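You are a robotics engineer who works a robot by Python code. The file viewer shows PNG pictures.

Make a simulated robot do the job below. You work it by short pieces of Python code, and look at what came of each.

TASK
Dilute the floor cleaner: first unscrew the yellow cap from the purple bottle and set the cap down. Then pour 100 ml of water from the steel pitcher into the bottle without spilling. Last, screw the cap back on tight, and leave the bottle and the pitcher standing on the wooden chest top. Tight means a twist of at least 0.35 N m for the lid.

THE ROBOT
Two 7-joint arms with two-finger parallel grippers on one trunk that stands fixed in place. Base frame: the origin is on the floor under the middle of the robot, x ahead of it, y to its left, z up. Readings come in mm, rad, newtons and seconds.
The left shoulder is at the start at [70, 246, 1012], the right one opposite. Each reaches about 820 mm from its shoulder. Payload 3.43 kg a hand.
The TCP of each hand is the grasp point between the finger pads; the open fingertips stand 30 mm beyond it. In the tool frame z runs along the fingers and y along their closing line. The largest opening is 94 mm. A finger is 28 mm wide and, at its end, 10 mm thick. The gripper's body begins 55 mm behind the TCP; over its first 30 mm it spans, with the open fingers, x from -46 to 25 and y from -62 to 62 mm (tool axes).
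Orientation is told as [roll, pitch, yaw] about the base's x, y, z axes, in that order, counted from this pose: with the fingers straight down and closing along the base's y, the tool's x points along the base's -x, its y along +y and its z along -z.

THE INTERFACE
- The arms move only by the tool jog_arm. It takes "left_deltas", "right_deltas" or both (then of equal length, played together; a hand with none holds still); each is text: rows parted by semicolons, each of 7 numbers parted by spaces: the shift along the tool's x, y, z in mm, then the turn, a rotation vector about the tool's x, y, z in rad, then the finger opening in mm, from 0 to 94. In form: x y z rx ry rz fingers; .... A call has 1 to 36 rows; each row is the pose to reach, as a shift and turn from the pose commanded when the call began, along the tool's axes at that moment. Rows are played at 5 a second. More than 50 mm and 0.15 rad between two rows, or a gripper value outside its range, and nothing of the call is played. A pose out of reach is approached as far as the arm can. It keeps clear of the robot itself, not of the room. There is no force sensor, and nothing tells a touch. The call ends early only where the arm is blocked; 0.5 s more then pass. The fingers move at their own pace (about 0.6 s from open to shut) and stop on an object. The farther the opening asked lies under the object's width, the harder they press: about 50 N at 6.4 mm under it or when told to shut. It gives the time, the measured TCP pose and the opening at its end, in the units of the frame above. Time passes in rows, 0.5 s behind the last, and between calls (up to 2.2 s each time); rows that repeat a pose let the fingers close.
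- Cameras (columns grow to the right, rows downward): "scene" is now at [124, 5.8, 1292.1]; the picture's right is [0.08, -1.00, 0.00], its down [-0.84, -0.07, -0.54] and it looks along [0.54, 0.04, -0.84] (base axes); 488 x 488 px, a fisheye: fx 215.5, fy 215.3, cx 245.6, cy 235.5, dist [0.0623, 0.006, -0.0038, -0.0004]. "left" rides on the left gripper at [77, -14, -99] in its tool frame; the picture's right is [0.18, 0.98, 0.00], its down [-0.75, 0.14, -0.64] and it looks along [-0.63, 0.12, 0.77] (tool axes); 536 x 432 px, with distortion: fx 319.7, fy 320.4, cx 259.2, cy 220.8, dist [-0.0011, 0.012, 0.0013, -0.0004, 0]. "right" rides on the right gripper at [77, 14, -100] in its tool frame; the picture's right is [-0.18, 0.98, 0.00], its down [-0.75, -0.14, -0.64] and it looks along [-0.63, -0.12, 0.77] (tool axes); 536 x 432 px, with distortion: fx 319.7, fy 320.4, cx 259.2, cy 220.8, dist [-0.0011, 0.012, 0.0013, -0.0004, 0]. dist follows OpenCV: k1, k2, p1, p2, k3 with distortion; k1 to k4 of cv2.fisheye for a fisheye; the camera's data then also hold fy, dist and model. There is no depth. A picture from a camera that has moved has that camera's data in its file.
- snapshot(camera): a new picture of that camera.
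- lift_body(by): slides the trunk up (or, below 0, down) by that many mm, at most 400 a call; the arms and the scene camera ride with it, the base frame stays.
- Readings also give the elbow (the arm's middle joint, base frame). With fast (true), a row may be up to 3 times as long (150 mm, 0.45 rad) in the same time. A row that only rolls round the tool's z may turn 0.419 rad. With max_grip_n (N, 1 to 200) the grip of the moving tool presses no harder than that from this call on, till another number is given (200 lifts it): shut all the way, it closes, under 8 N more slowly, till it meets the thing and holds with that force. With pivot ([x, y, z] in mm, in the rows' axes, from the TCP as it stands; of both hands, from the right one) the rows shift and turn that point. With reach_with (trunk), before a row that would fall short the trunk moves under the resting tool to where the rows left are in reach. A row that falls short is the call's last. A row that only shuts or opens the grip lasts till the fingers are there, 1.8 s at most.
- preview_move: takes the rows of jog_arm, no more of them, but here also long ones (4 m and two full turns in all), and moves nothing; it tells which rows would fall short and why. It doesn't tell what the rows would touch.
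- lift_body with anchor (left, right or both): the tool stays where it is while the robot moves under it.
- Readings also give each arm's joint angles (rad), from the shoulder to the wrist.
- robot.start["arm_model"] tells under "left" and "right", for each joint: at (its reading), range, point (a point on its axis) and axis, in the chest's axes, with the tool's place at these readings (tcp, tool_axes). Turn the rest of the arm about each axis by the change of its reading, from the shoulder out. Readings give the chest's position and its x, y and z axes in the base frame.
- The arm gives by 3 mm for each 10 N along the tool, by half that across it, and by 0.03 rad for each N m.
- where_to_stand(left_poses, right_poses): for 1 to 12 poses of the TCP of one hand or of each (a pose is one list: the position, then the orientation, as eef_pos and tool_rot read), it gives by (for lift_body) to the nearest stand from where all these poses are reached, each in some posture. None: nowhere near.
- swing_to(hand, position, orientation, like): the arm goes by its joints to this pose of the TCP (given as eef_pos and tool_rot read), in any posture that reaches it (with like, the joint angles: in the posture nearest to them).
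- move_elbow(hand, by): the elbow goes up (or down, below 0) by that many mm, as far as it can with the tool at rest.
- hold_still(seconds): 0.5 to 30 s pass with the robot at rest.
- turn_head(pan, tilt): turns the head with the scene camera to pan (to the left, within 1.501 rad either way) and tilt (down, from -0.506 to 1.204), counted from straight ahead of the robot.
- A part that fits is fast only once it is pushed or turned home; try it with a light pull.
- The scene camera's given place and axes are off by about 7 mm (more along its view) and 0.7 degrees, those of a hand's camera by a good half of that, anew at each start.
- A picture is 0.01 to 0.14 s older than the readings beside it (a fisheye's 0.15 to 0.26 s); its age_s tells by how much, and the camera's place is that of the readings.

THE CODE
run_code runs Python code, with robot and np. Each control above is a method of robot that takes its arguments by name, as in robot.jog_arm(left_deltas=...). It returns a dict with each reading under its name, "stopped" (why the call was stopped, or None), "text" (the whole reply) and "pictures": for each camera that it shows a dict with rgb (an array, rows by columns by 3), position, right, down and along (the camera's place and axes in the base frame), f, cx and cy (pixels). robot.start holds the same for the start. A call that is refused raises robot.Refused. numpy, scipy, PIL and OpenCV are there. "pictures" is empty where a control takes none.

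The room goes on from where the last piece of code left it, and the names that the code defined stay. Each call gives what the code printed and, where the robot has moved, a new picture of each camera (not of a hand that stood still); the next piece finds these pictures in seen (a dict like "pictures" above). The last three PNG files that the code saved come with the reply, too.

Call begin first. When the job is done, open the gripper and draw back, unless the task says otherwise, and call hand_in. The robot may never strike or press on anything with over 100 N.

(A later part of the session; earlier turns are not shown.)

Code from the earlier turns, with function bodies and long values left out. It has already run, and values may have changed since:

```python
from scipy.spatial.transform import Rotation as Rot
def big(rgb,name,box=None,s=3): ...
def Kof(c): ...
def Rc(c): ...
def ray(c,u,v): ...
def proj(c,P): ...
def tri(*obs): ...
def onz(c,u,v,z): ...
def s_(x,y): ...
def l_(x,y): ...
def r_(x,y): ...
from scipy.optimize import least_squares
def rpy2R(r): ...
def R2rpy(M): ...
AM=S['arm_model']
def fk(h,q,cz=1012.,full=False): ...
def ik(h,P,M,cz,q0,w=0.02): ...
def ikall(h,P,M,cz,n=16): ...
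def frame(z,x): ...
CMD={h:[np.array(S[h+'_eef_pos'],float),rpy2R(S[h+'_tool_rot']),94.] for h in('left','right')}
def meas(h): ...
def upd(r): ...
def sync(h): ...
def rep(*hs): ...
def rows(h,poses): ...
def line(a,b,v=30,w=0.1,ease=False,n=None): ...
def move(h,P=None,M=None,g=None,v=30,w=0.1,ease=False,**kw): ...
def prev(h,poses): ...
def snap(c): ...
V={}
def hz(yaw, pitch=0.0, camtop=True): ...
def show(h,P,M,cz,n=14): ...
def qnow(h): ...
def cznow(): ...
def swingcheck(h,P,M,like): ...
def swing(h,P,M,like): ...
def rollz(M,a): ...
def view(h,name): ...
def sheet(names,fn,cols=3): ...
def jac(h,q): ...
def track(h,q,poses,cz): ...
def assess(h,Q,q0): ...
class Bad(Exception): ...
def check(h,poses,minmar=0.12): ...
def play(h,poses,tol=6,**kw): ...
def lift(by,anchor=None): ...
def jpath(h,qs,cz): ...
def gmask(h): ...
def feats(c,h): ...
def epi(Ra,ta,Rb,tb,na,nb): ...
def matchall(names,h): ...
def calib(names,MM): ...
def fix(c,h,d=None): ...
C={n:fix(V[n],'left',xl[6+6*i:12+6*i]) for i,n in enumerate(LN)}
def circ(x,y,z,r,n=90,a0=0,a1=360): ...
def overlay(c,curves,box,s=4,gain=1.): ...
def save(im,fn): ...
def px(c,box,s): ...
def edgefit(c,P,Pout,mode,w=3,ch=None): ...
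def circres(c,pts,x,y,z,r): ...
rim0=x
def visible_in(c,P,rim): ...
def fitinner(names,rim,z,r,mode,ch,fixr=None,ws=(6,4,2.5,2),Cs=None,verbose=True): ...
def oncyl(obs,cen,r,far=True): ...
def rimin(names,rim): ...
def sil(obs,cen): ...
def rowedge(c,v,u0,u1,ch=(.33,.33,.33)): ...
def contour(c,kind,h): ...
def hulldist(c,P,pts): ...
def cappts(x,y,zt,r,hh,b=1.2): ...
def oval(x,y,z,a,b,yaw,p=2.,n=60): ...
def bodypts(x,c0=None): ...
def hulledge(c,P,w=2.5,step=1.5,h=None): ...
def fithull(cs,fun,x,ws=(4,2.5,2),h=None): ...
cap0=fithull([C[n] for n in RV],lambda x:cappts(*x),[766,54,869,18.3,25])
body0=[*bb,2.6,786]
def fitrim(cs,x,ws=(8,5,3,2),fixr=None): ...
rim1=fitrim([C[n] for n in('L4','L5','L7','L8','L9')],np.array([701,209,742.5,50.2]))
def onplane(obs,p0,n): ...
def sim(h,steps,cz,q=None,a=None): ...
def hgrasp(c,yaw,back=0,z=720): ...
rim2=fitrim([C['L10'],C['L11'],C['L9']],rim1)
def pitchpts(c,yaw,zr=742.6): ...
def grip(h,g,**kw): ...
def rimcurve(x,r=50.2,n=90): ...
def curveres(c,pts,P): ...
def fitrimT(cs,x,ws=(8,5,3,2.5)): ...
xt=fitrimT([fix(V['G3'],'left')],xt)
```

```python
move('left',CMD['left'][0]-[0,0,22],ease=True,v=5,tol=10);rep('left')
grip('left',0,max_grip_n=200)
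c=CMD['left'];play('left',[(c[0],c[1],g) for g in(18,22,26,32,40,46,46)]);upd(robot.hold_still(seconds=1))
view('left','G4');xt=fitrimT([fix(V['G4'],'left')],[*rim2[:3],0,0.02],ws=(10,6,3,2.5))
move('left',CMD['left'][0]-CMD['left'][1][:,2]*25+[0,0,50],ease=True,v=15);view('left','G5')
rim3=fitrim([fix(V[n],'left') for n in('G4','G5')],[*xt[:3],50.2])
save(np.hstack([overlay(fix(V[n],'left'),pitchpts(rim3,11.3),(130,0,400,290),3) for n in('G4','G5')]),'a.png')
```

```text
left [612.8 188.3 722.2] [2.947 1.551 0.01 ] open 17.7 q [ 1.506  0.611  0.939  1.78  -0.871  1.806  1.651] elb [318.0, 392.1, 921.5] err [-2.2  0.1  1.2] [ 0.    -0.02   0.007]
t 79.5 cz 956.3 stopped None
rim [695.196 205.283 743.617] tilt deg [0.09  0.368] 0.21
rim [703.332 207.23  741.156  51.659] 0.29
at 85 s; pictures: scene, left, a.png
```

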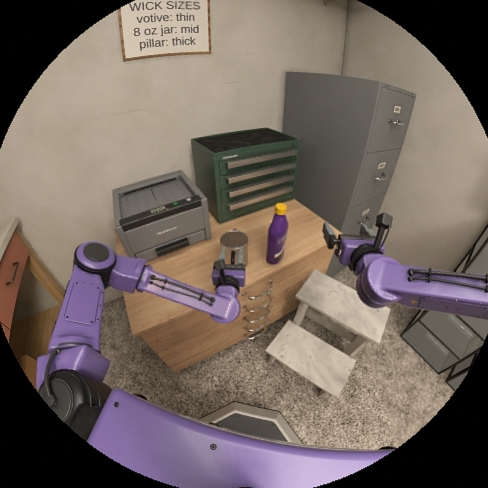

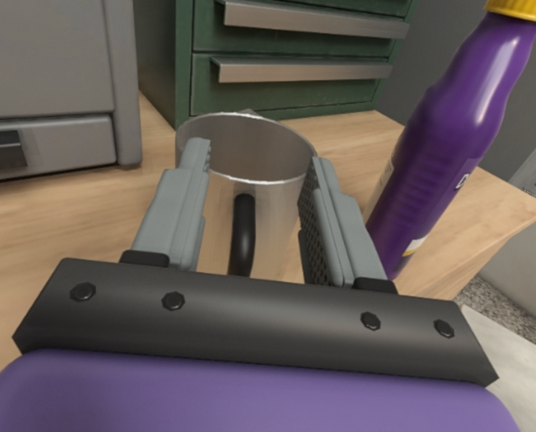

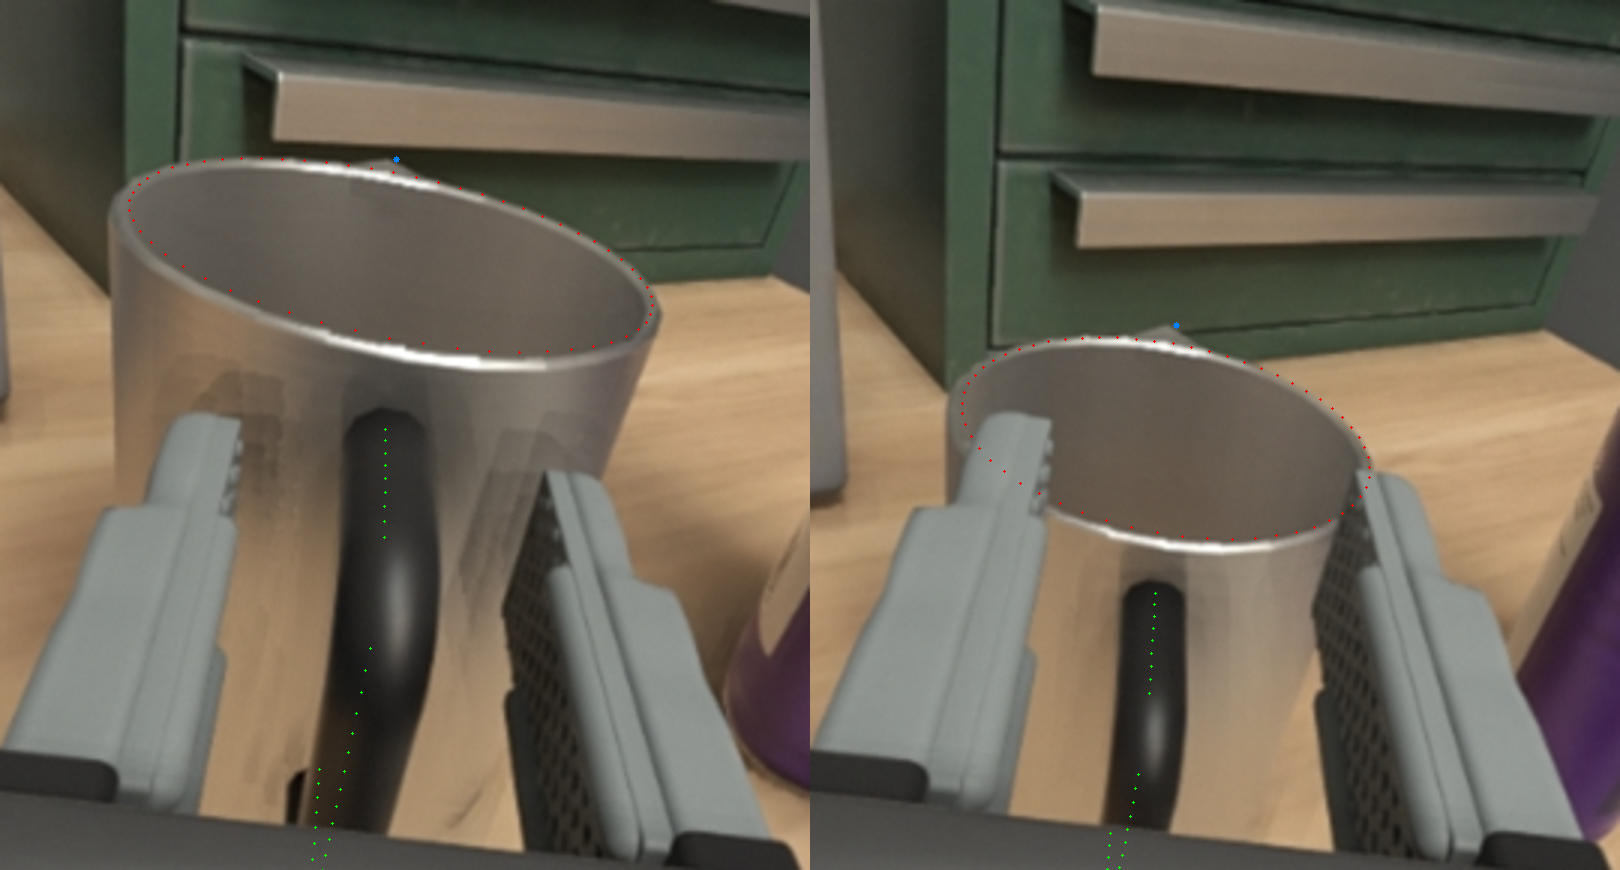

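```python
pc=np.array([697.3,206.0])
move('left',*hgrasp(pc,11.5,25,702),ease=True,v=15)
move('left',*hgrasp(pc,11.5,0,702),ease=True,v=10)
grip('left',0,max_grip_n=20);grip('left',0,max_grip_n=200);upd(robot.hold_still(seconds=0.6));rep('left')
view('left','G6');xt=fitrimT([fix(V['G6'],'left')],[*pc,743,0,0])
for k in range(3):
    move('left',CMD['left'][0]+[0,0,6],ease=True,v=5,tol=10);upd(robot.hold_still(seconds=0.7))
    view('left','G7');xt=fitrimT([fix(V['G7'],'left')],xt+[0,0,3,0,0])
rep('left')
save(np.hstack([overlay(fix(V[n],'left'),[rimcurve(xt)] if n=='G7' else [],(130,0,400,290),3) for n in('G6','G7')]),'a.png')
```

```text
left [613.4 187.8 701.7] [-0.06   1.569 -3.001] open 17.7 q [ 1.482  0.586  0.916  1.744 -0.862  1.799  1.684] elb [323.0, 389.1, 917.0] err [ 0.4 -1.1 -0.3] [-0.     0.002 -0.   ]
t 90.9 cz 956.2 stopped None
rim [699.699 205.934 742.7  ] tilt deg [ 0.156 -0.08 ] 0.35
rim [701.458 206.301 743.84 ] tilt deg [-0.107  1.35 ] 0.38
rim [704.336 207.24  744.259] tilt deg [-0.748  3.625] 0.41
rim [706.429 207.026 747.162] tilt deg [-1.208  6.421] 0.41
left [611.7 188.  718.6] [-0.086  1.566 -3.025] open 17.7 q [ 1.499  0.616  0.946  1.785 -0.852  1.794  1.644] elb [319.5, 395.7, 924.6] err [-1.3 -0.9 -1.4] [-0.001  0.005  0.002]
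t 96.3 cz 957.0 stopped None
at 96 s; pictures: scene, left, a.png
```

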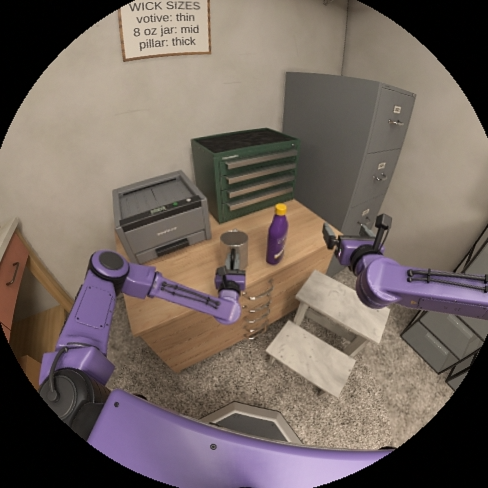

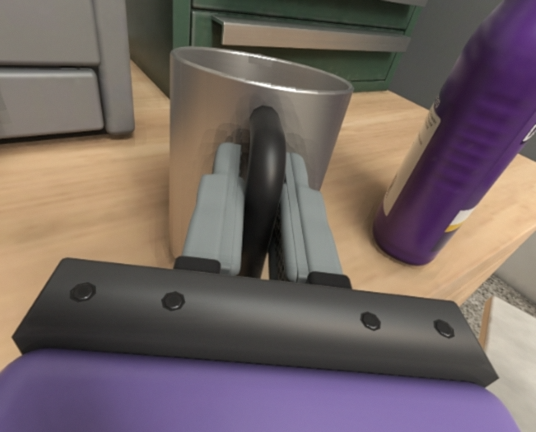

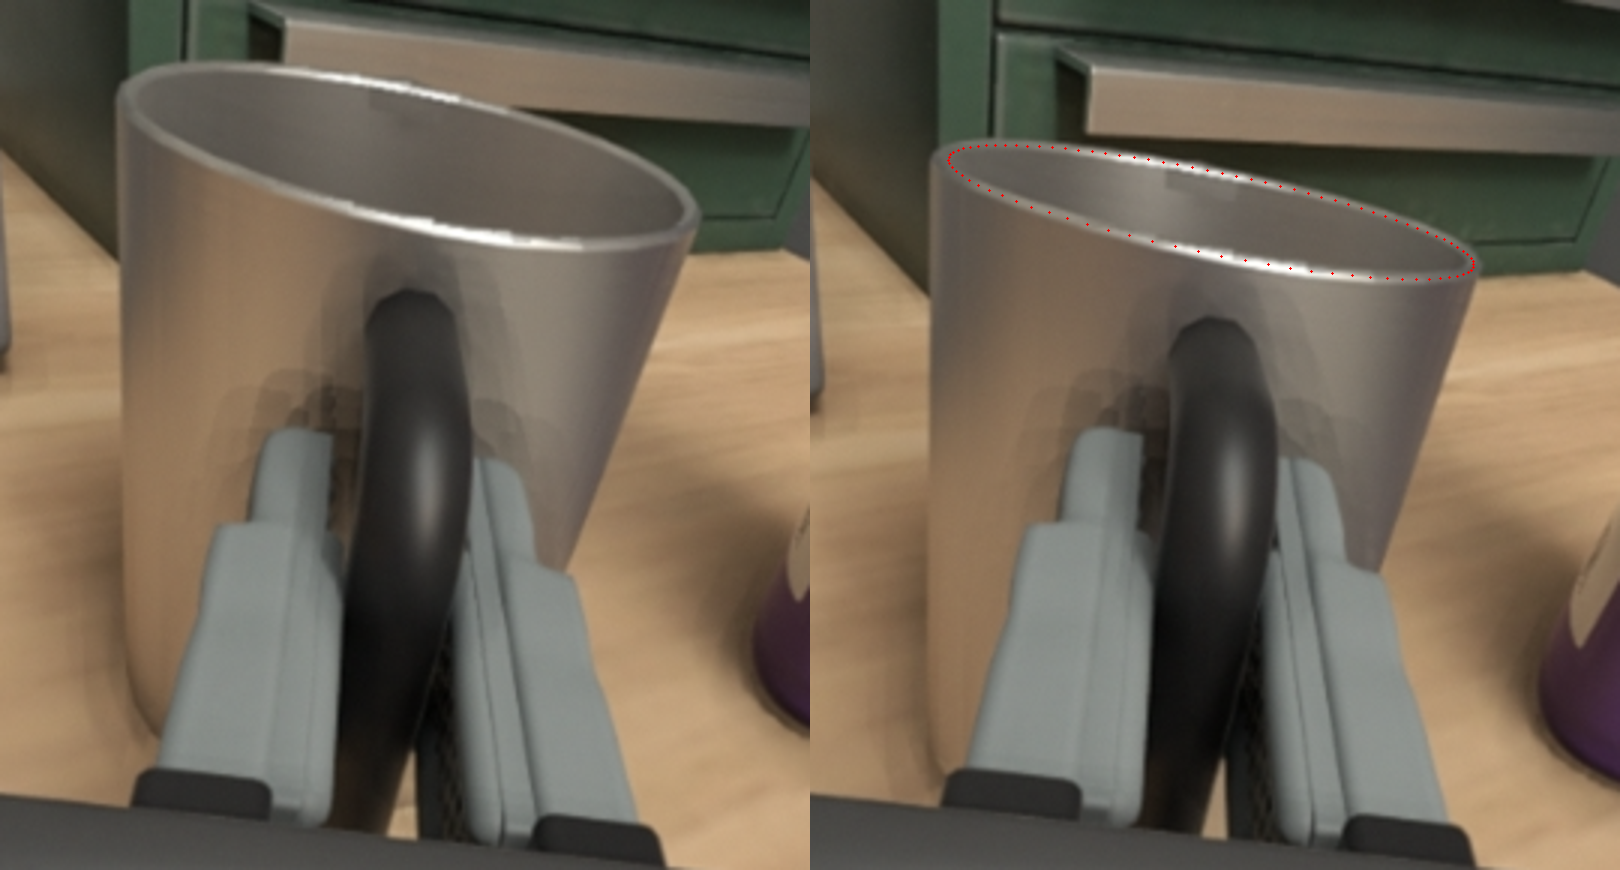

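```python
move('left',CMD['left'][0]-[0,0,18],ease=True,v=5,tol=10)
c=CMD['left'];play('left',[(c[0],c[1],g) for g in(18,22,26,30,30)]);upd(robot.hold_still(seconds=0.5))
view('left','G8');xt=fitrimT([fix(V['G8'],'left')],[*pc,743,0,0.01],ws=(10,6,3,2.5))
move('left',*hgrasp(pc,11.5,0,716),g=24,ease=True,v=6)
move('left',*hgrasp(pc,11.5,-8,716),ease=True,v=3);rep('left')
view('left','G9');xt=fitrimT([fix(V['G9'],'left')],[*pc,743,0,0.0],ws=(10,6,3,2.5))
grip('left',0);upd(robot.hold_still(seconds=0.6));rep('left')
view('left','G6');xt=fitrimT([fix(V['G6'],'left')],xt)
for k in range(3):
    move('left',CMD['left'][0]+[0,0,6],ease=True,v=5,tol=10);upd(robot.hold_still(seconds=0.7))
    view('left','G7');xt=fitrimT([fix(V['G7'],'left')],xt+[0,0,4,0,0])
rep('left')
save(np.hstack([overlay(fix(V[n],'left'),[rimcurve(xt)] if n=='G7' else [],(130,0,400,290),3) for n in('G6','G7')]),'a.png')
```

```text
rim [700.03  207.127 742.24 ] tilt deg [ 0.131 -0.162] 0.4
left [620.1 188.9 714.5] [ 0.15   1.568 -2.787] open 23.5 q [ 1.492  0.606  0.944  1.749 -0.841  1.766  1.67 ] elb [319.7, 392.1, 918.4] err [-0.8 -1.5 -1.5] [-0.001  0.003  0.004]
t 102.9 cz 958.5 stopped None
rim [695.492 204.339 743.607] tilt deg [0.039 0.396] 0.29
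left [619.5 190.1 714.2] [-1.085  1.567  2.26 ] open 18.0 q [ 1.491  0.604  0.944  1.745 -0.843  1.766  1.67 ] elb [319.7, 392.1, 918.4] err [-1.4 -0.3 -1.8] [0.003 0.002 0.003]
t 104.3 cz 958.5 stopped None
rim [696.399 204.684 744.313] tilt deg [0.168 0.316] 0.2
rim [697.485 204.736 747.661] tilt deg [-0.113  1.154] 0.23
rim [696.291 204.45  754.887] tilt deg [0.036 0.713] 0.2
rim [700.825 206.818 758.995] tilt deg [0.052 0.434] 0.33
left [619.9 189.5 733.1] [-0.259  1.566  3.088] open 18.0 q [ 1.532  0.63   0.955  1.791 -0.817  1.761  1.642] elb [319.9, 394.1, 931.4] err [-1.  -0.9 -0.9] [0.    0.005 0.005]
t 109.7 cz 957.7 stopped None
at 110 s; pictures: scene, left, a.png
```

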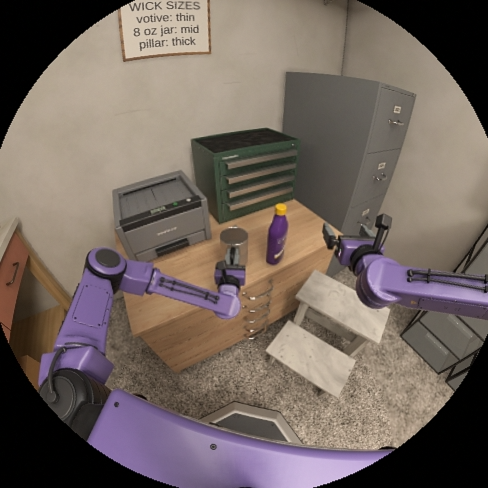

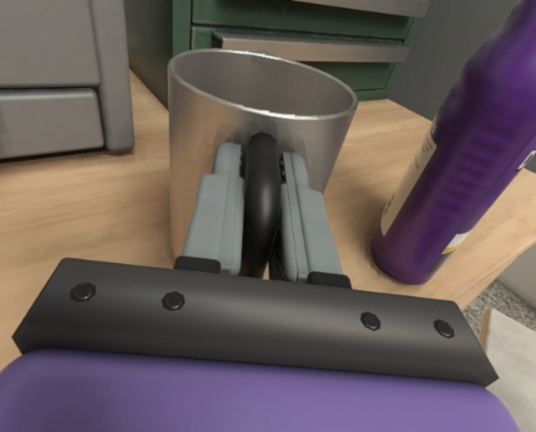

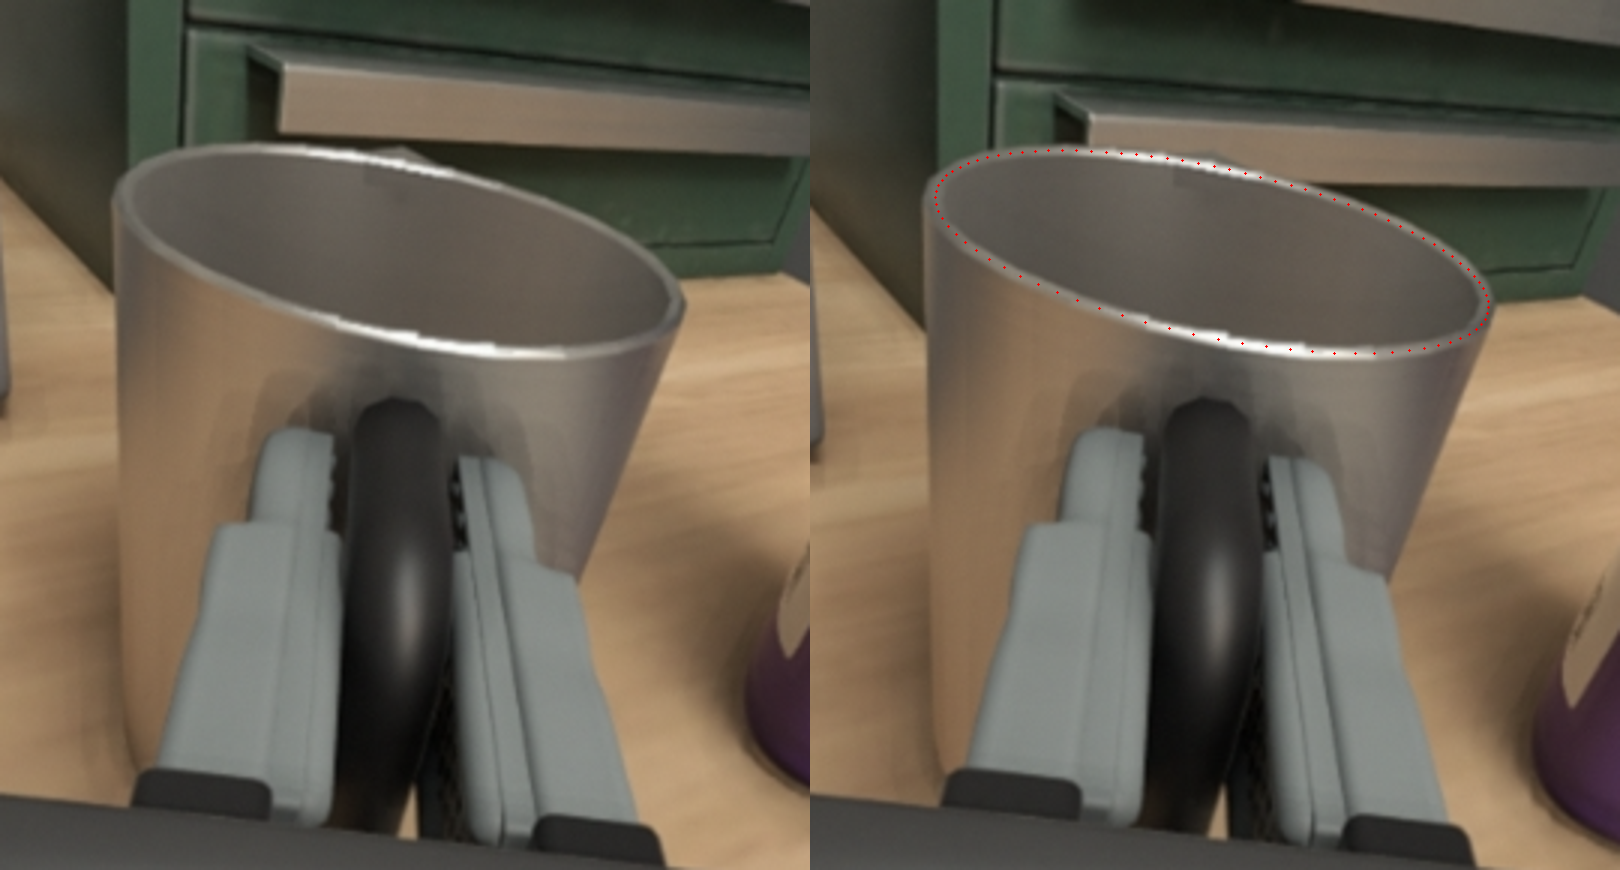

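```python
def pg(c,yaw,back=0,dz=0): return hgrasp(c,yaw,back-8,716+dz)
move('left',*pg(pc,11.5,0,28),ease=True,v=6)
move('left',*pg([715,286],-12,0,28),ease=True,v=10,w=.04);upd(robot.hold_still(seconds=1));rep('left')
view('left','G10');xt=fitrimT([fix(V['G10'],'left')],[715,286,769,0,0.0],ws=(10,6,3,2.5))
move('left',*pg([715,286],-12,0,0),ease=True,v=5);rep('left')
view('left','G11');xt=fitrimT([fix(V['G11'],'left')],[715,286,743,0,0.0],ws=(10,6,3,2.5))
save(np.hstack([overlay(fix(V[n],'left'),[],(130,0,400,290),2) for n in('G7','G10','G11')]),'a.png')
```

```text
left [637.7 301.8 741.6] [ 0.286  1.568 -3.058] open 18.0 q [ 1.655  1.058  0.831  1.747 -1.178  0.939  2.342] elb [234.8, 487.5, 951.7] err [-1.  -0.4 -2.4] [-0.     0.003  0.007]
t 115.5 cz 957.8 stopped None
rim [715.348 284.943 766.59 ] tilt deg [0.622 3.09 ] 0.23
left [635.9 302.1 718.6] [-3.06   1.549 -0.12 ] open 18.0 q [ 1.578  1.005  0.827  1.682 -1.258  1.033  2.374] elb [244.6, 479.2, 939.5] err [-2.8 -0.1  2.6] [-0.003 -0.022  0.008]
t 117.4 cz 957.8 stopped None
rim [713.254 285.297 745.318] tilt deg [0.221 1.635] 0.31
at 117 s; pictures: scene, left, a.png
```

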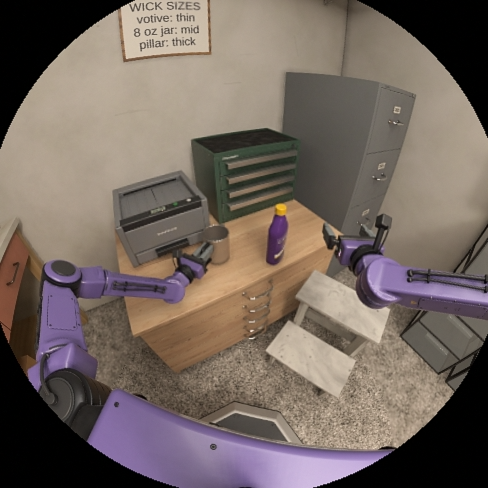

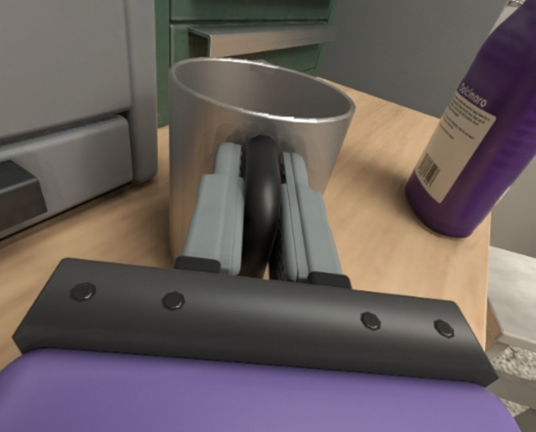

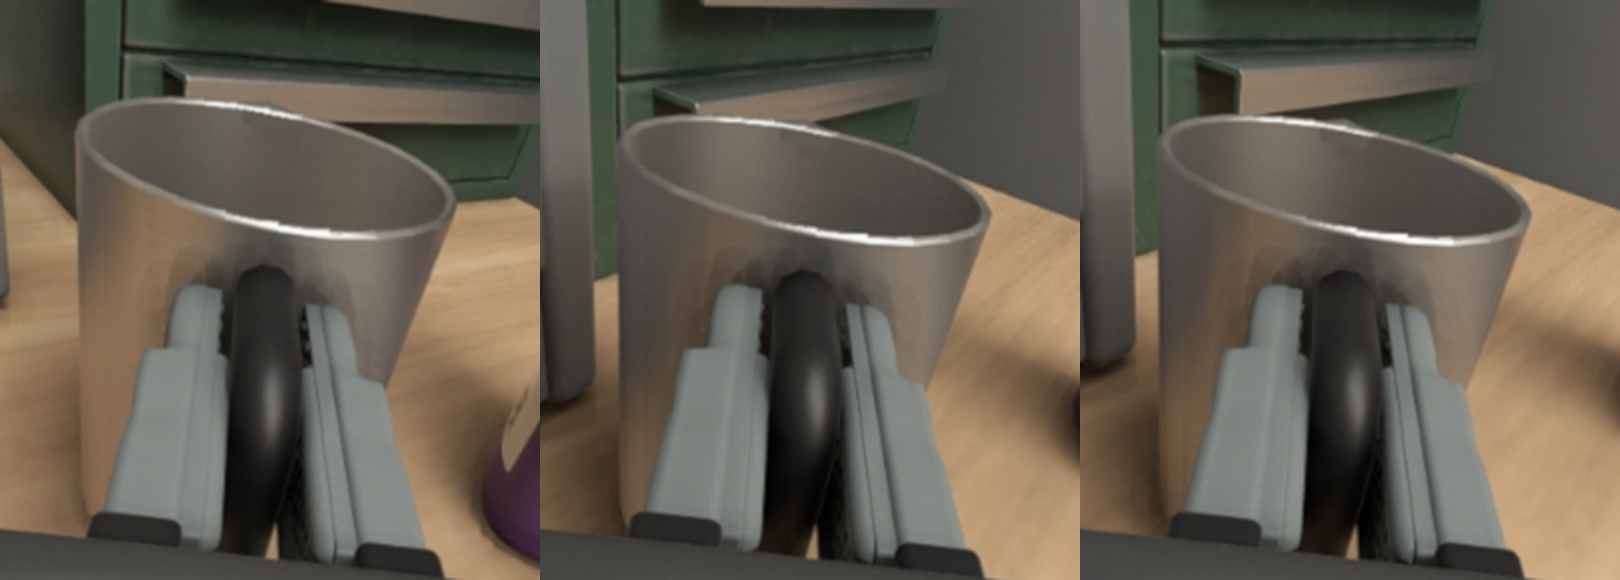

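```python
c=CMD['left'];play('left',[(c[0],c[1],g) for g in(12,16,19,22,26,32,40,40)]);upd(robot.hold_still(seconds=0.5))
view('left','G12')
move('left',*pg([715,286],-12,50,15),ease=True,v=12)
move('left',*pg([715,286],-12,50,110),g=94,ease=True,v=20)
VP=[([610,290,835],hz(0,22)),([640,290,825],hz(0,38)),([690,285,820],hz(0,50))]
sim('left',VP,cznow());
```

```text
[610 290 835] [2.2  1.12 0.71 2.08 0.04 0.89 1.48] mar 0.41(j4) step 0.23 j6 0.73 sv 0.25 elb [ 199.  499. 1024.]
[640 290 825] [2.28 0.91 0.65 1.86 0.72 0.74 1.16] mar 0.45(j4) step 0.21 j6 0.74 sv 0.26 elb [ 231.  464. 1064.]
[690 285 820] [2.17 0.69 0.71 1.49 1.35 0.75 0.65] mar 0.70(j1) step 0.23 j6 0.70 sv 0.23 elb [ 277.  416. 1071.]
at 124 s; pictures: scene, left
```

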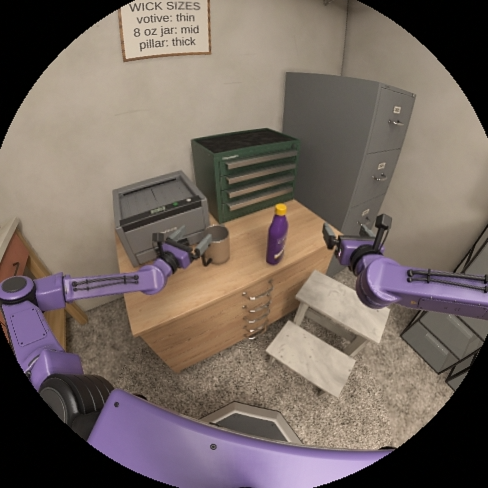

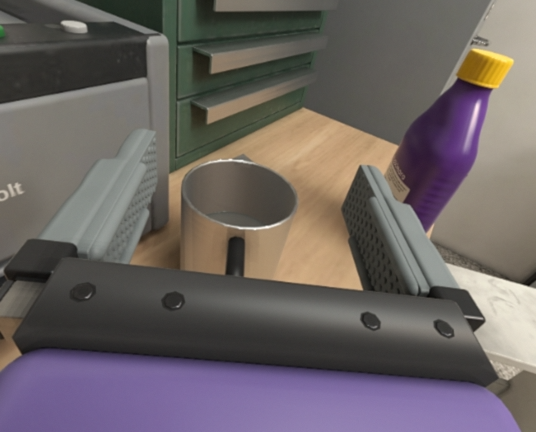

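```python
VP=[([625,288,825],hz(-3,24)),([648,288,820],hz(0,37)),([690,285,820],hz(0,50))]
def levelviews(tag,VP,x0,zw):
    ns=[]
    for i,(p,m) in enumerate(VP):
        move('left',p,m,ease=True,v=20,w=.08);upd(robot.hold_still(seconds=0.6));n=tag+str(i);view('left',n);C[n]=fix(V[n],'left');ns.append(n)
    return level(ns,x0,zw)
def rwall(depth): return 48.95-depth*(48.95-47.7)/63.2
def level(ns,x0,zw):
    rim=fitrim([C[n] for n in ns],[*x0[:2],742.6,50.2],fixr=50.2)
    out=[];ims=[]
    for n in ns:
        r1=fitrim([C[n]],rim,ws=(3,2,2),fixr=50.2)
        z,r=fitinner([n],r1,zw,rwall(742.6-zw),'up',[1,0,-1],fixr=rwall(742.6-zw),verbose=False)
        out.append(r1[2]-z)
        uv=proj(C[n],r1[:3])[0].astype(int);P=circ(*r1[:2],z,r,60)
        ims.append(overlay(C[n],[circ(*r1,60),P[visible_in(C[n],P,r1)]],(uv[0]-88,uv[1]-88,uv[0]+88,uv[1]+88),3,1.4))
    print('depth of water line under rim',np.round(out,2),np.mean(out).round(2));save(np.hstack(ims),'a.png');return rim,out
print('before the push');level(['c_left','L0','L1'],rim0,679.3)
rimP,d0=levelviews('W0_',VP,[714,286],679.3)
```

```text
before the push
rim [726.097 287.439 742.77   50.2  ] 0.16
rim [726.186 287.419 742.649  50.2  ] 0.12
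rim [725.972 287.4   742.731  50.2  ] 0.1
rim [726.629 287.672 741.881  50.2  ] 0.1
depth of water line under rim [63.44 62.97 62.69] 63.03
rim [714.592 285.75  741.938  50.2  ] 0.33
rim [715.507 285.225 741.922  50.2  ] 0.11
rim [714.556 285.798 741.091  50.2  ] 0.11
rim [714.625 285.881 741.747  50.2  ] 0.11
depth of water line under rim [63.17 63.05 62.83] 63.02
at 132 s; pictures: scene, left, a.png
```

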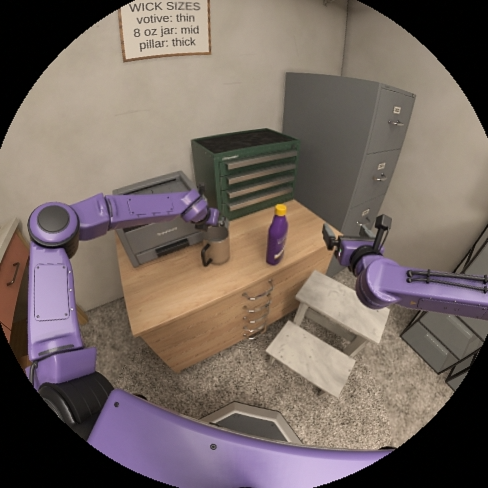

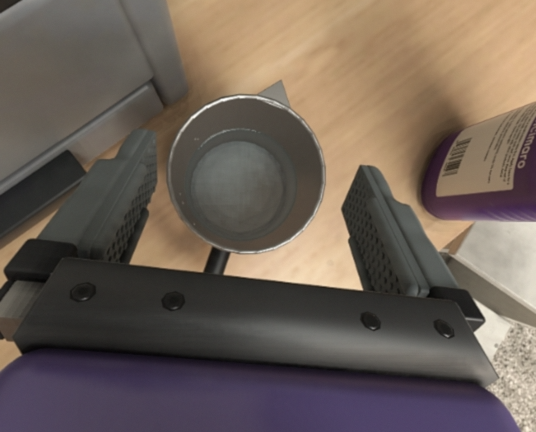

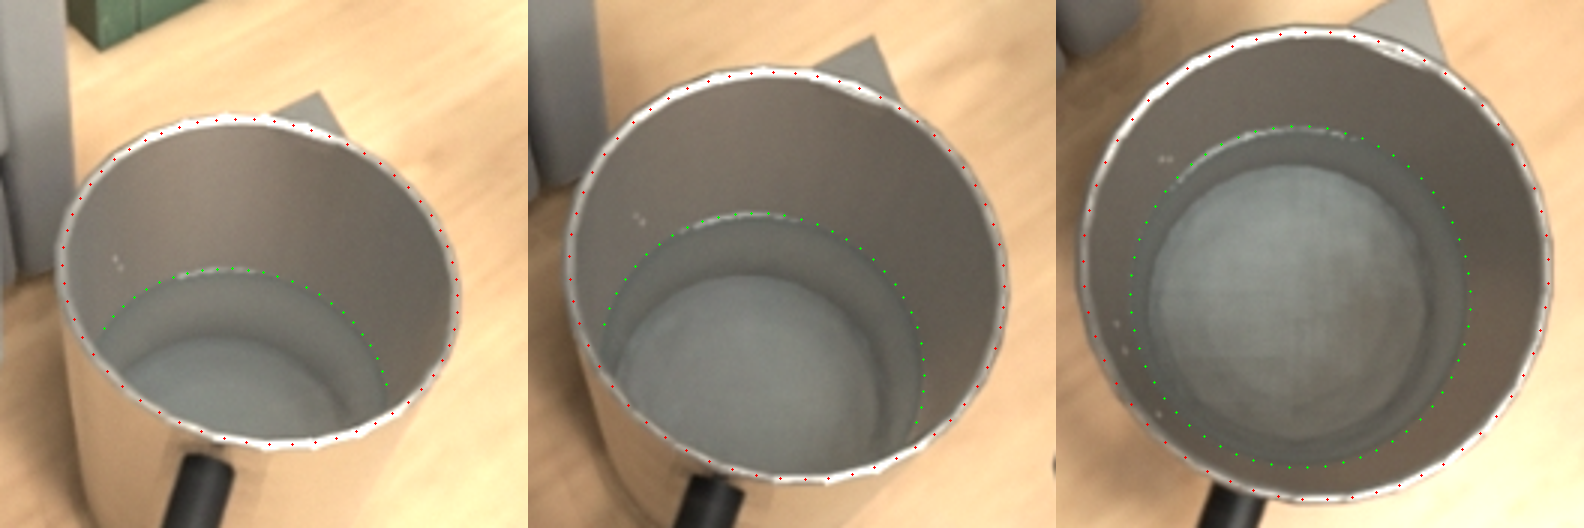

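```python
W=np.array([650.,175.]);B0=np.array([765.,55.3])
def bg(c,yaw,back=0,dz=0):
    y=np.radians(yaw);return np.array([c[0]-(5+back)*np.cos(y),c[1]-(5+back)*np.sin(y),750+dz]),hz(yaw,0)
print('left');q,a=sim('left',[([630,290,900],hz(0,50)),([560,330,1060],hz(0,75))],cznow())
a=[a[0]+[0,0,1000-cznow()],a[1],94]
sim('left',[([640,180,1000],hz(0,90)),([*W,879],hz(0,90))],1000,q,a)
print('right')
for cz in(830,880):
    q,a=sim('right',[bg(B0,-12,130,70),bg(B0,-12,110),bg(B0,-12,0),bg(B0,-12,0,20),bg(W,15,0,20),bg(W,15)],cz)
    sim('right',[(a[0],a[1])],1000,q,[a[0]+[0,0,1000-cz],a[1],94])
```

```text
left
[630 290 900] [2.48 0.82 0.64 1.74 1.36 0.91 0.6 ] mar 0.49(j1) step 0.08 j6 0.74 sv 0.24 elb [ 218.  446. 1111.]
[ 560  330 1060] [ 2.71  0.65  0.62  1.32  1.73  1.79 -0.26] mar 0.26(j1) step 0.14 j6 0.93 sv 0.30 elb [ 193.  408. 1168.]
[ 640  180 1000] [ 2.19  0.15  0.7   0.73  1.85  1.98 -0.33] mar 0.27(j1) step 0.10 j6 1.79 sv 0.16 elb [ 319.  269. 1149.]
[650. 175. 879.] [ 2.04  0.21  0.75  0.89  1.88  1.66 -0.09] mar 0.55(j2) step 0.07 j6 1.66 sv 0.16 elb [ 336.  287. 1110.]
right
[633.  83. 820.] [ 2.12 -0.25  0.93  1.33  0.21  1.69  1.56] mar 0.15(j2) step 0.13 j6 1.12 sv 0.35 elb [ 313. -151.  960.]
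[653.  79. 750.] [ 1.96 -0.3   0.83  1.23  0.14  1.67  1.65] mar 0.10(j2) step 0.06 j6 1.67 sv 0.37 elb [ 327. -139.  914.]
[760.  56. 750.] [ 1.66 -0.36  0.86  0.58  0.16  1.23  1.59] mar 0.04(j2) step 0.16 j6 1.23 sv 0.15 elb [ 333. -122.  834.]
[760.  56. 770.] [ 1.7  -0.35  0.88  0.62  0.18  1.24  1.56] mar 0.05(j2) step 0.02 j6 1.23 sv 0.16 elb [ 334. -126.  847.]
[645. 174. 770.] [ 1.94 -0.25  0.95  1.24 -0.02  1.21  1.82] mar 0.06(j2) step 0.12 j6 1.21 sv 0.18 elb [ 332. -151.  912.]
[645. 174. 750.] [ 1.9  -0.27  0.92  1.22 -0.05  1.22  1.85] mar 0.13(j2) step 0.02 j6 1.22 sv 0.39 elb [ 334. -147.  901.]
[645. 174. 750.] [ 1.45 -0.43  0.68  0.84 -0.28  1.21  2.05] mar -0.03(j2) step 0.08 j6 1.21 sv 0.25 elb [ 321. -109.  946.]
[633.  83. 820.] [ 2.02 -0.28  0.89  1.31  0.13  1.74  1.6 ] mar 0.12(j2) step 0.14 j6 1.12 sv 0.35 elb [ 323. -144.  981.]
[653.  79. 750.] [ 1.83 -0.33  0.79  1.16  0.06  1.69  1.69] mar 0.07(j2) step 0.07 j6 1.69 sv 0.35 elb [ 333. -132.  929.]
[760.  56. 750.] [ 1.49 -0.43  0.84  0.41  0.09  1.17  1.64] mar -0.02(j2) step 0.20 j6 1.17 sv 0.08 elb [ 322. -107.  840.]
[760.  56. 770.] [ 1.57 -0.39  0.86  0.5   0.11  1.21  1.62] mar -0.01(j2) step 0.05 j6 1.19 sv 0.10 elb [ 329. -115.  859.]
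[645. 174. 770.] [ 1.83 -0.29  0.89  1.19 -0.1   1.24  1.88] mar 0.02(j2) step 0.13 j6 1.22 sv 0.14 elb [ 336. -141.  933.]
[645. 174. 750.] [ 1.79 -0.31  0.86  1.16 -0.13  1.25  1.9 ] mar 0.09(j2) step 0.02 j6 1.25 sv 0.37 elb [ 337. -137.  920.]
[645. 174. 750.] [ 1.44 -0.43  0.69  0.84 -0.28  1.21  2.04] mar -0.02(j2) step 0.08 j6 1.21 sv 0.25 elb [ 321. -110.  945.]
at 132 s; pictures: none, as the robot has not moved
```

```python
print(qnow('right'))
cz=860
p0=np.array([570,-130,950+cz-cznow()]);m0=CMD['right'][1]
for q3 in (1.3,1.6):
    q,e=ik('right',p0,m0,cz,np.array([2.9-q3,1.0,q3,2.27,0,1.3,1.1]));print(q,fk('right',q,cz,True)[2][3],fk('right',qnow('right'),cz,True)[2][3])
    q,a=sim('right',[bg(B0,-11,130,70),bg(B0,-11,110),bg(B0,-11,0),bg(B0,-11,0,20),bg(W,15,0,20),bg(W,15)],cz,q,[p0,m0,94])
    sim('right',[(a[0],a[1])],1000,q,[a[0]+[0,0,1000-cz],a[1],94])
```

```text
[2.429 0.763 0.784 2.239 0.079 1.1   1.641]
[ 1.758  0.979  1.474  2.234 -0.008  1.274  1.124] [ 253.134 -470.165  891.878] [ 231.965 -431.312 1015.68 ]
[632.  81. 820.] [ 1.7  -0.07  1.31  1.35 -0.42  1.91  1.18] mar 0.29(j4) step 0.14 j6 1.29 sv 0.37 elb [ 355. -198.  891.]
[652.  77. 750.] [ 1.56 -0.11  1.24  1.22 -0.48  1.82  1.31] mar 0.30(j2) step 0.05 j6 1.82 sv 0.38 elb [ 355. -188.  848.]
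[760.  56. 750.] [ 1.42 -0.3   1.37  0.55 -0.4   1.24  1.46] mar 0.11(j2) step 0.17 j6 1.24 sv 0.13 elb [ 335. -134.  815.]
[760.  56. 770.] [ 1.46 -0.27  1.39  0.6  -0.38  1.26  1.42] mar 0.12(j2) step 0.03 j6 1.25 sv 0.15 elb [ 339. -141.  826.]
[645. 174. 770.] [ 1.52 -0.11  1.36  1.21 -0.45  1.27  1.46] mar 0.15(j2) step 0.12 j6 1.27 sv 0.17 elb [ 354. -186.  839.]
[645. 174. 750.] [ 1.48 -0.12  1.34  1.19 -0.48  1.26  1.49] mar 0.28(j2) step 0.02 j6 1.26 sv 0.38 elb [ 352. -183.  829.]
[645. 174. 750.] [ 1.21 -0.27  1.18  0.84 -0.71  1.17  1.79] mar 0.14(j2) step 0.07 j6 1.17 sv 0.24 elb [ 321. -144.  895.]
[ 1.513  0.975  1.724  2.234 -0.046  1.323  0.979] [ 256.48  -469.571  853.914] [ 231.965 -431.312 1015.68 ]
[632.  81. 820.] [ 1.56 -0.04  1.47  1.35 -0.62  1.93  1.05] mar 0.29(j4) step 0.13 j6 1.34 sv 0.37 elb [ 358. -205.  853.]
[652.  77. 750.] [ 1.43 -0.07  1.41  1.22 -0.67  1.82  1.19] mar 0.33(j2) step 0.05 j6 1.82 sv 0.37 elb [ 353. -196.  815.]
[760.  56. 750.] [ 1.37 -0.29  1.54  0.55 -0.55  1.23  1.41] mar 0.11(j2) step 0.17 j6 1.23 sv 0.13 elb [ 333. -135.  805.]
[760.  56. 770.] [ 1.4  -0.26  1.56  0.6  -0.53  1.26  1.36] mar 0.13(j2) step 0.03 j6 1.24 sv 0.14 elb [ 338. -142.  813.]
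[645. 174. 770.] [ 1.39 -0.09  1.52  1.21 -0.56  1.25  1.34] mar 0.16(j2) step 0.12 j6 1.25 sv 0.17 elb [ 351. -190.  807.]
[645. 174. 750.] [ 1.36 -0.1   1.49  1.19 -0.59  1.24  1.38] mar 0.30(j2) step 0.02 j6 1.24 sv 0.38 elb [ 348. -188.  798.]
[645. 174. 750.] [ 1.13 -0.24  1.34  0.84 -0.83  1.13  1.72] mar 0.16(j2) step 0.07 j6 1.13 sv 0.24 elb [ 315. -150.  877.]
at 132 s; pictures: none, as the robot has not moved
```

```python
move('left',[630,290,900],hz(0,50),ease=True,v=25);move('left',[550,350,1070],hz(0,70),ease=True,v=25)
r=upd(robot.move_elbow(hand='right',by=-130));rep('right')
lift(855-cznow());rep()
move('right',*bg(B0,-9,135,70),ease=True,v=25,w=.07);view('right','R7');rep('right')
move('right',*bg(B0,-9,100),ease=True,v=20);view('right','R8');rep('right')
save(np.hstack([overlay(fix(V[n],'right'),[bodypts(body0),cappts(*cap0)],(110,0,430,300),2) for n in('R7','R8')]),'a.png')
```

```text
right [ 568.9 -129.2  947.7] [ 0.028  1.357 -2.942] open 94.4 q [ 1.74   0.977  1.491  2.239 -0.01   1.29   1.105] elb [252.9, -471.1, 989.4] err [-1.1  0.8 -2.3] [-0.007  0.003 -0.002]
t 138.2 cz 959.2 stopped None
left [549.3 349.9 965.3] [-0.002  0.353 -3.136] open 93.8 q [ 2.805  0.737  0.593  1.41   1.698  1.714 -0.209] elb [170.5, 425.2, 1058.9] err [0. 0. 0.] [0. 0. 0.]
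right [ 569.1 -129.1  844.8] [ 0.026  1.357 -2.942] open 94.4 q [ 1.745  0.976  1.487  2.238 -0.01   1.288  1.108] elb [258.1, -469.4, 886.7] err [0. 0. 0.] [0. 0. 0.]
t 140.1 cz 855.6 stopped None
right [627.6  76.5 820.2] [-1.164  1.566  1.818] open 94.4 q [ 1.721 -0.024  1.318  1.424 -0.421  1.904  1.192] elb [359.5, -211.1, 894.5] err [ 0.9 -0.7  0.2] [ 0.005  0.001 -0.003]
t 143.4 cz 855.5 stopped None
right [661.7  72.5 748.5] [-1.206  1.565  1.778] open 94.4 q [ 1.557 -0.065  1.271  1.237 -0.487  1.751  1.323] elb [356.6, -198.1, 842.1] err [ 0.4  0.8 -1.5] [ 0.006  0.001 -0.001]
t 145.3 cz 855.3 stopped None
at 145 s; pictures: scene, right, left, a.png
```

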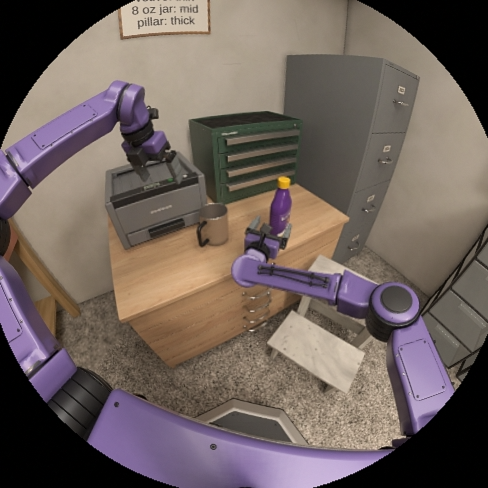

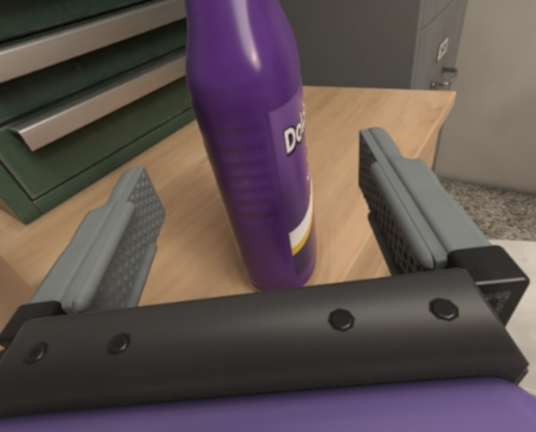

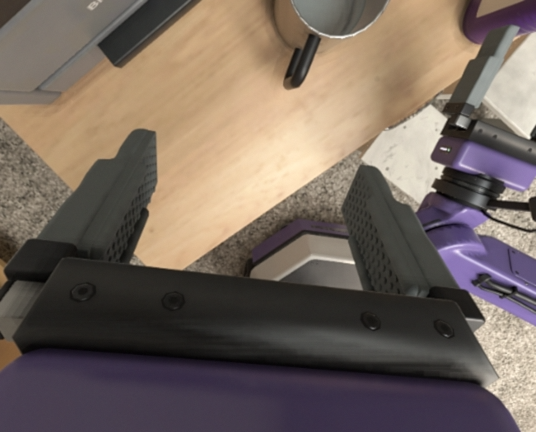

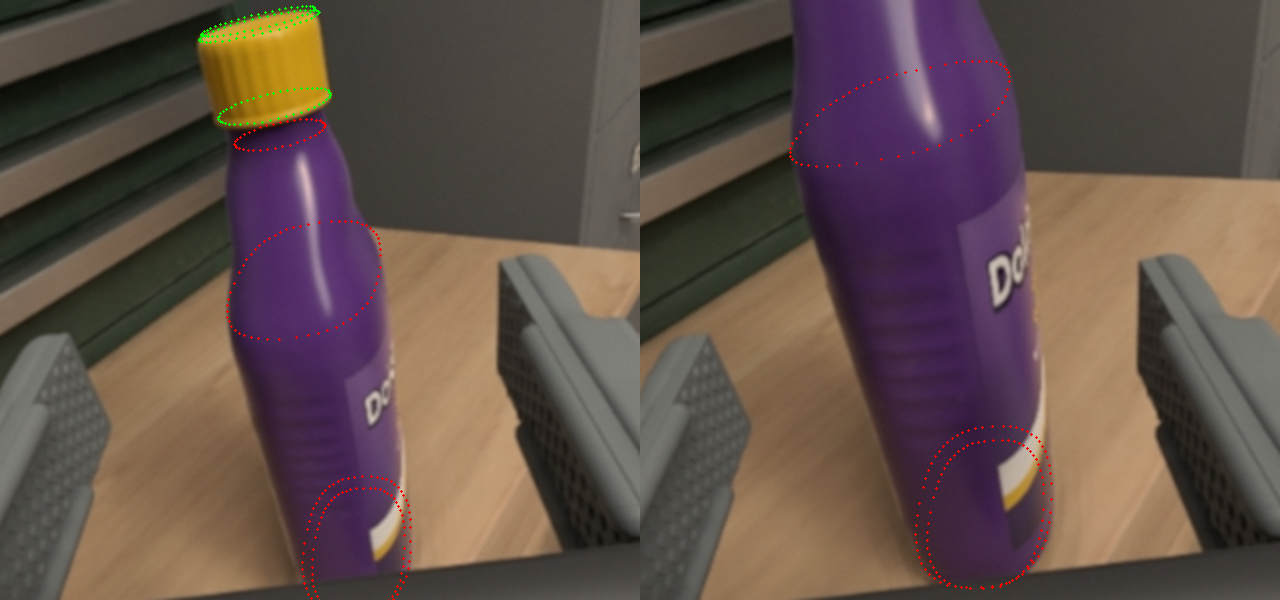

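```python
def check(h,poses,minmar=0.07):
    q0=qnow(h);Q=track(h,q0,poses,cznow());mar,step,j6,sv=assess(h,Q,q0)
    rg=np.array(AM[h]['range']);m0=np.minimum(q0-rg[:,0],rg[:,1]-q0)
    if np.any(mar<np.minimum(minmar,m0-0.02)) or step[:6].max()>0.28 or j6<0.35 or sv<0.07:
        raise Bad('margin %s step %s j6 %.2f sv %.2f end %s'%(mar.round(2),step.round(2),j6,sv,Q[-1].round(2)))
    return Q
move('right',*bg(B0,-9,45),ease=True,v=15);rep('right')
move('right',*bg(B0,-9,2),ease=True,v=10);rep('right');view('right','R9')
c=CMD['right'];play('right',[(c[0],c[1],g) for g in(84,76,70,66,63,60,57,54,54)]);rep('right')
grip('right',0);rep('right');view('right','R10')
sheet(['R9','R10'],'a.png',2)
```

```text
right [716.2  62.1 749.5] [-1.131  1.565  1.852] open 94.4 q [ 1.499 -0.119  1.323  0.977 -0.436  1.503  1.389] elb [352.1, -182.0, 827.3] err [ 0.6 -1.  -0.5] [ 0.006  0.002 -0.002]
t 147.0 cz 855.3 stopped None
right [757.6  57.3 749.7] [-1.111  1.565  1.872] open 94.4 q [ 1.449 -0.234  1.367  0.658 -0.391  1.253  1.457] elb [339.7, -153.5, 815.0] err [-0.5  0.9 -0.3] [ 0.006  0.002 -0.002]
t 148.8 cz 855.3 stopped None
right [757.5  57.7 749.6] [-1.994  1.566  0.99 ] open 64.7 q [ 1.447 -0.237  1.363  0.651 -0.396  1.253  1.464] elb [341.1, -150.3, 816.1] err [-0.6  1.3 -0.4] [ 0.004 -0.003 -0.001]
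t 151.2 cz 855.3 stopped None
right [757.5  57.7 749.6] [-2.019  1.563  0.964] open 64.7 q [ 1.447 -0.237  1.363  0.651 -0.396  1.253  1.464] elb [341.1, -150.3, 816.1] err [-0.6  1.3 -0.4] [ 0.006 -0.004 -0.002]
t 151.8 cz 855.3 stopped None
at 152 s; pictures: scene, right, a.png
```

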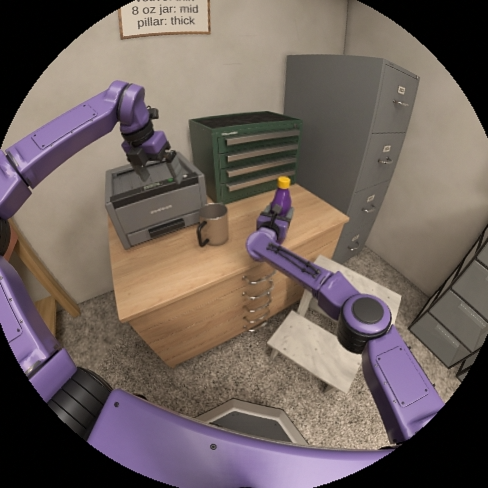

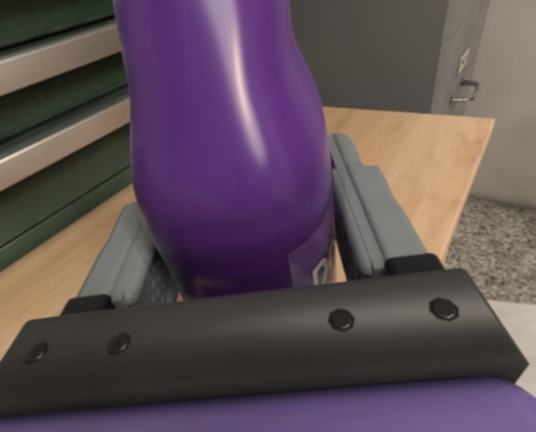

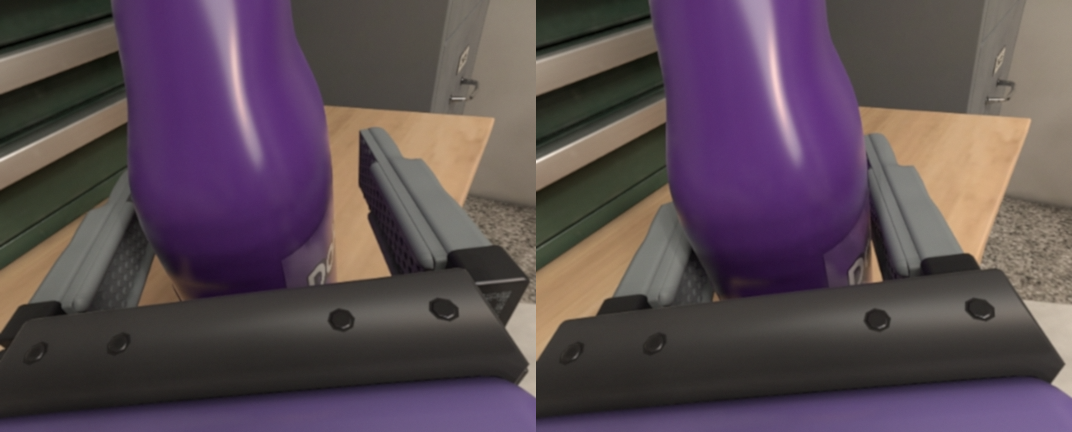

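```python
move('right',*bg(B0,-9,2,20),ease=True,v=6);view('right','R11');rep('right')
move('right',*bg(W,16,2,20),ease=True,v=14,w=.05);view('right','R12');rep('right')
move('right',*bg(W,16,2,0),ease=True,v=5);view('right','R13');rep('right')
sheet(['R11','R12','R13'],'a.png',3)
```

```text
right [757.7  57.  769. ] [-1.486  1.565  1.496] open 64.7 q [ 1.485 -0.22   1.381  0.688 -0.367  1.265  1.422] elb [343.9, -156.0, 823.7] err [-0.4  0.6 -1. ] [ 0.006 -0.    -0.003]
t 153.4 cz 855.3 stopped None
right [643.  173.8 769.4] [-2.871  1.566  0.548] open 64.7 q [ 1.51  -0.087  1.391  1.246 -0.461  1.264  1.435] elb [355.7, -189.2, 830.3] err [-0.3  0.7 -0.6] [ 0.003 -0.004 -0.002]
t 158.1 cz 852.8 stopped None
right [643.  174.  750.4] [-2.884  1.564  0.534] open 64.7 q [ 1.48  -0.098  1.367  1.22  -0.496  1.255  1.473] elb [352.7, -189.0, 817.5] err [-0.3  0.9  0.4] [ 0.003 -0.006 -0.003]
t 160.0 cz 852.8 stopped None
at 160 s; pictures: scene, right, a.png
```

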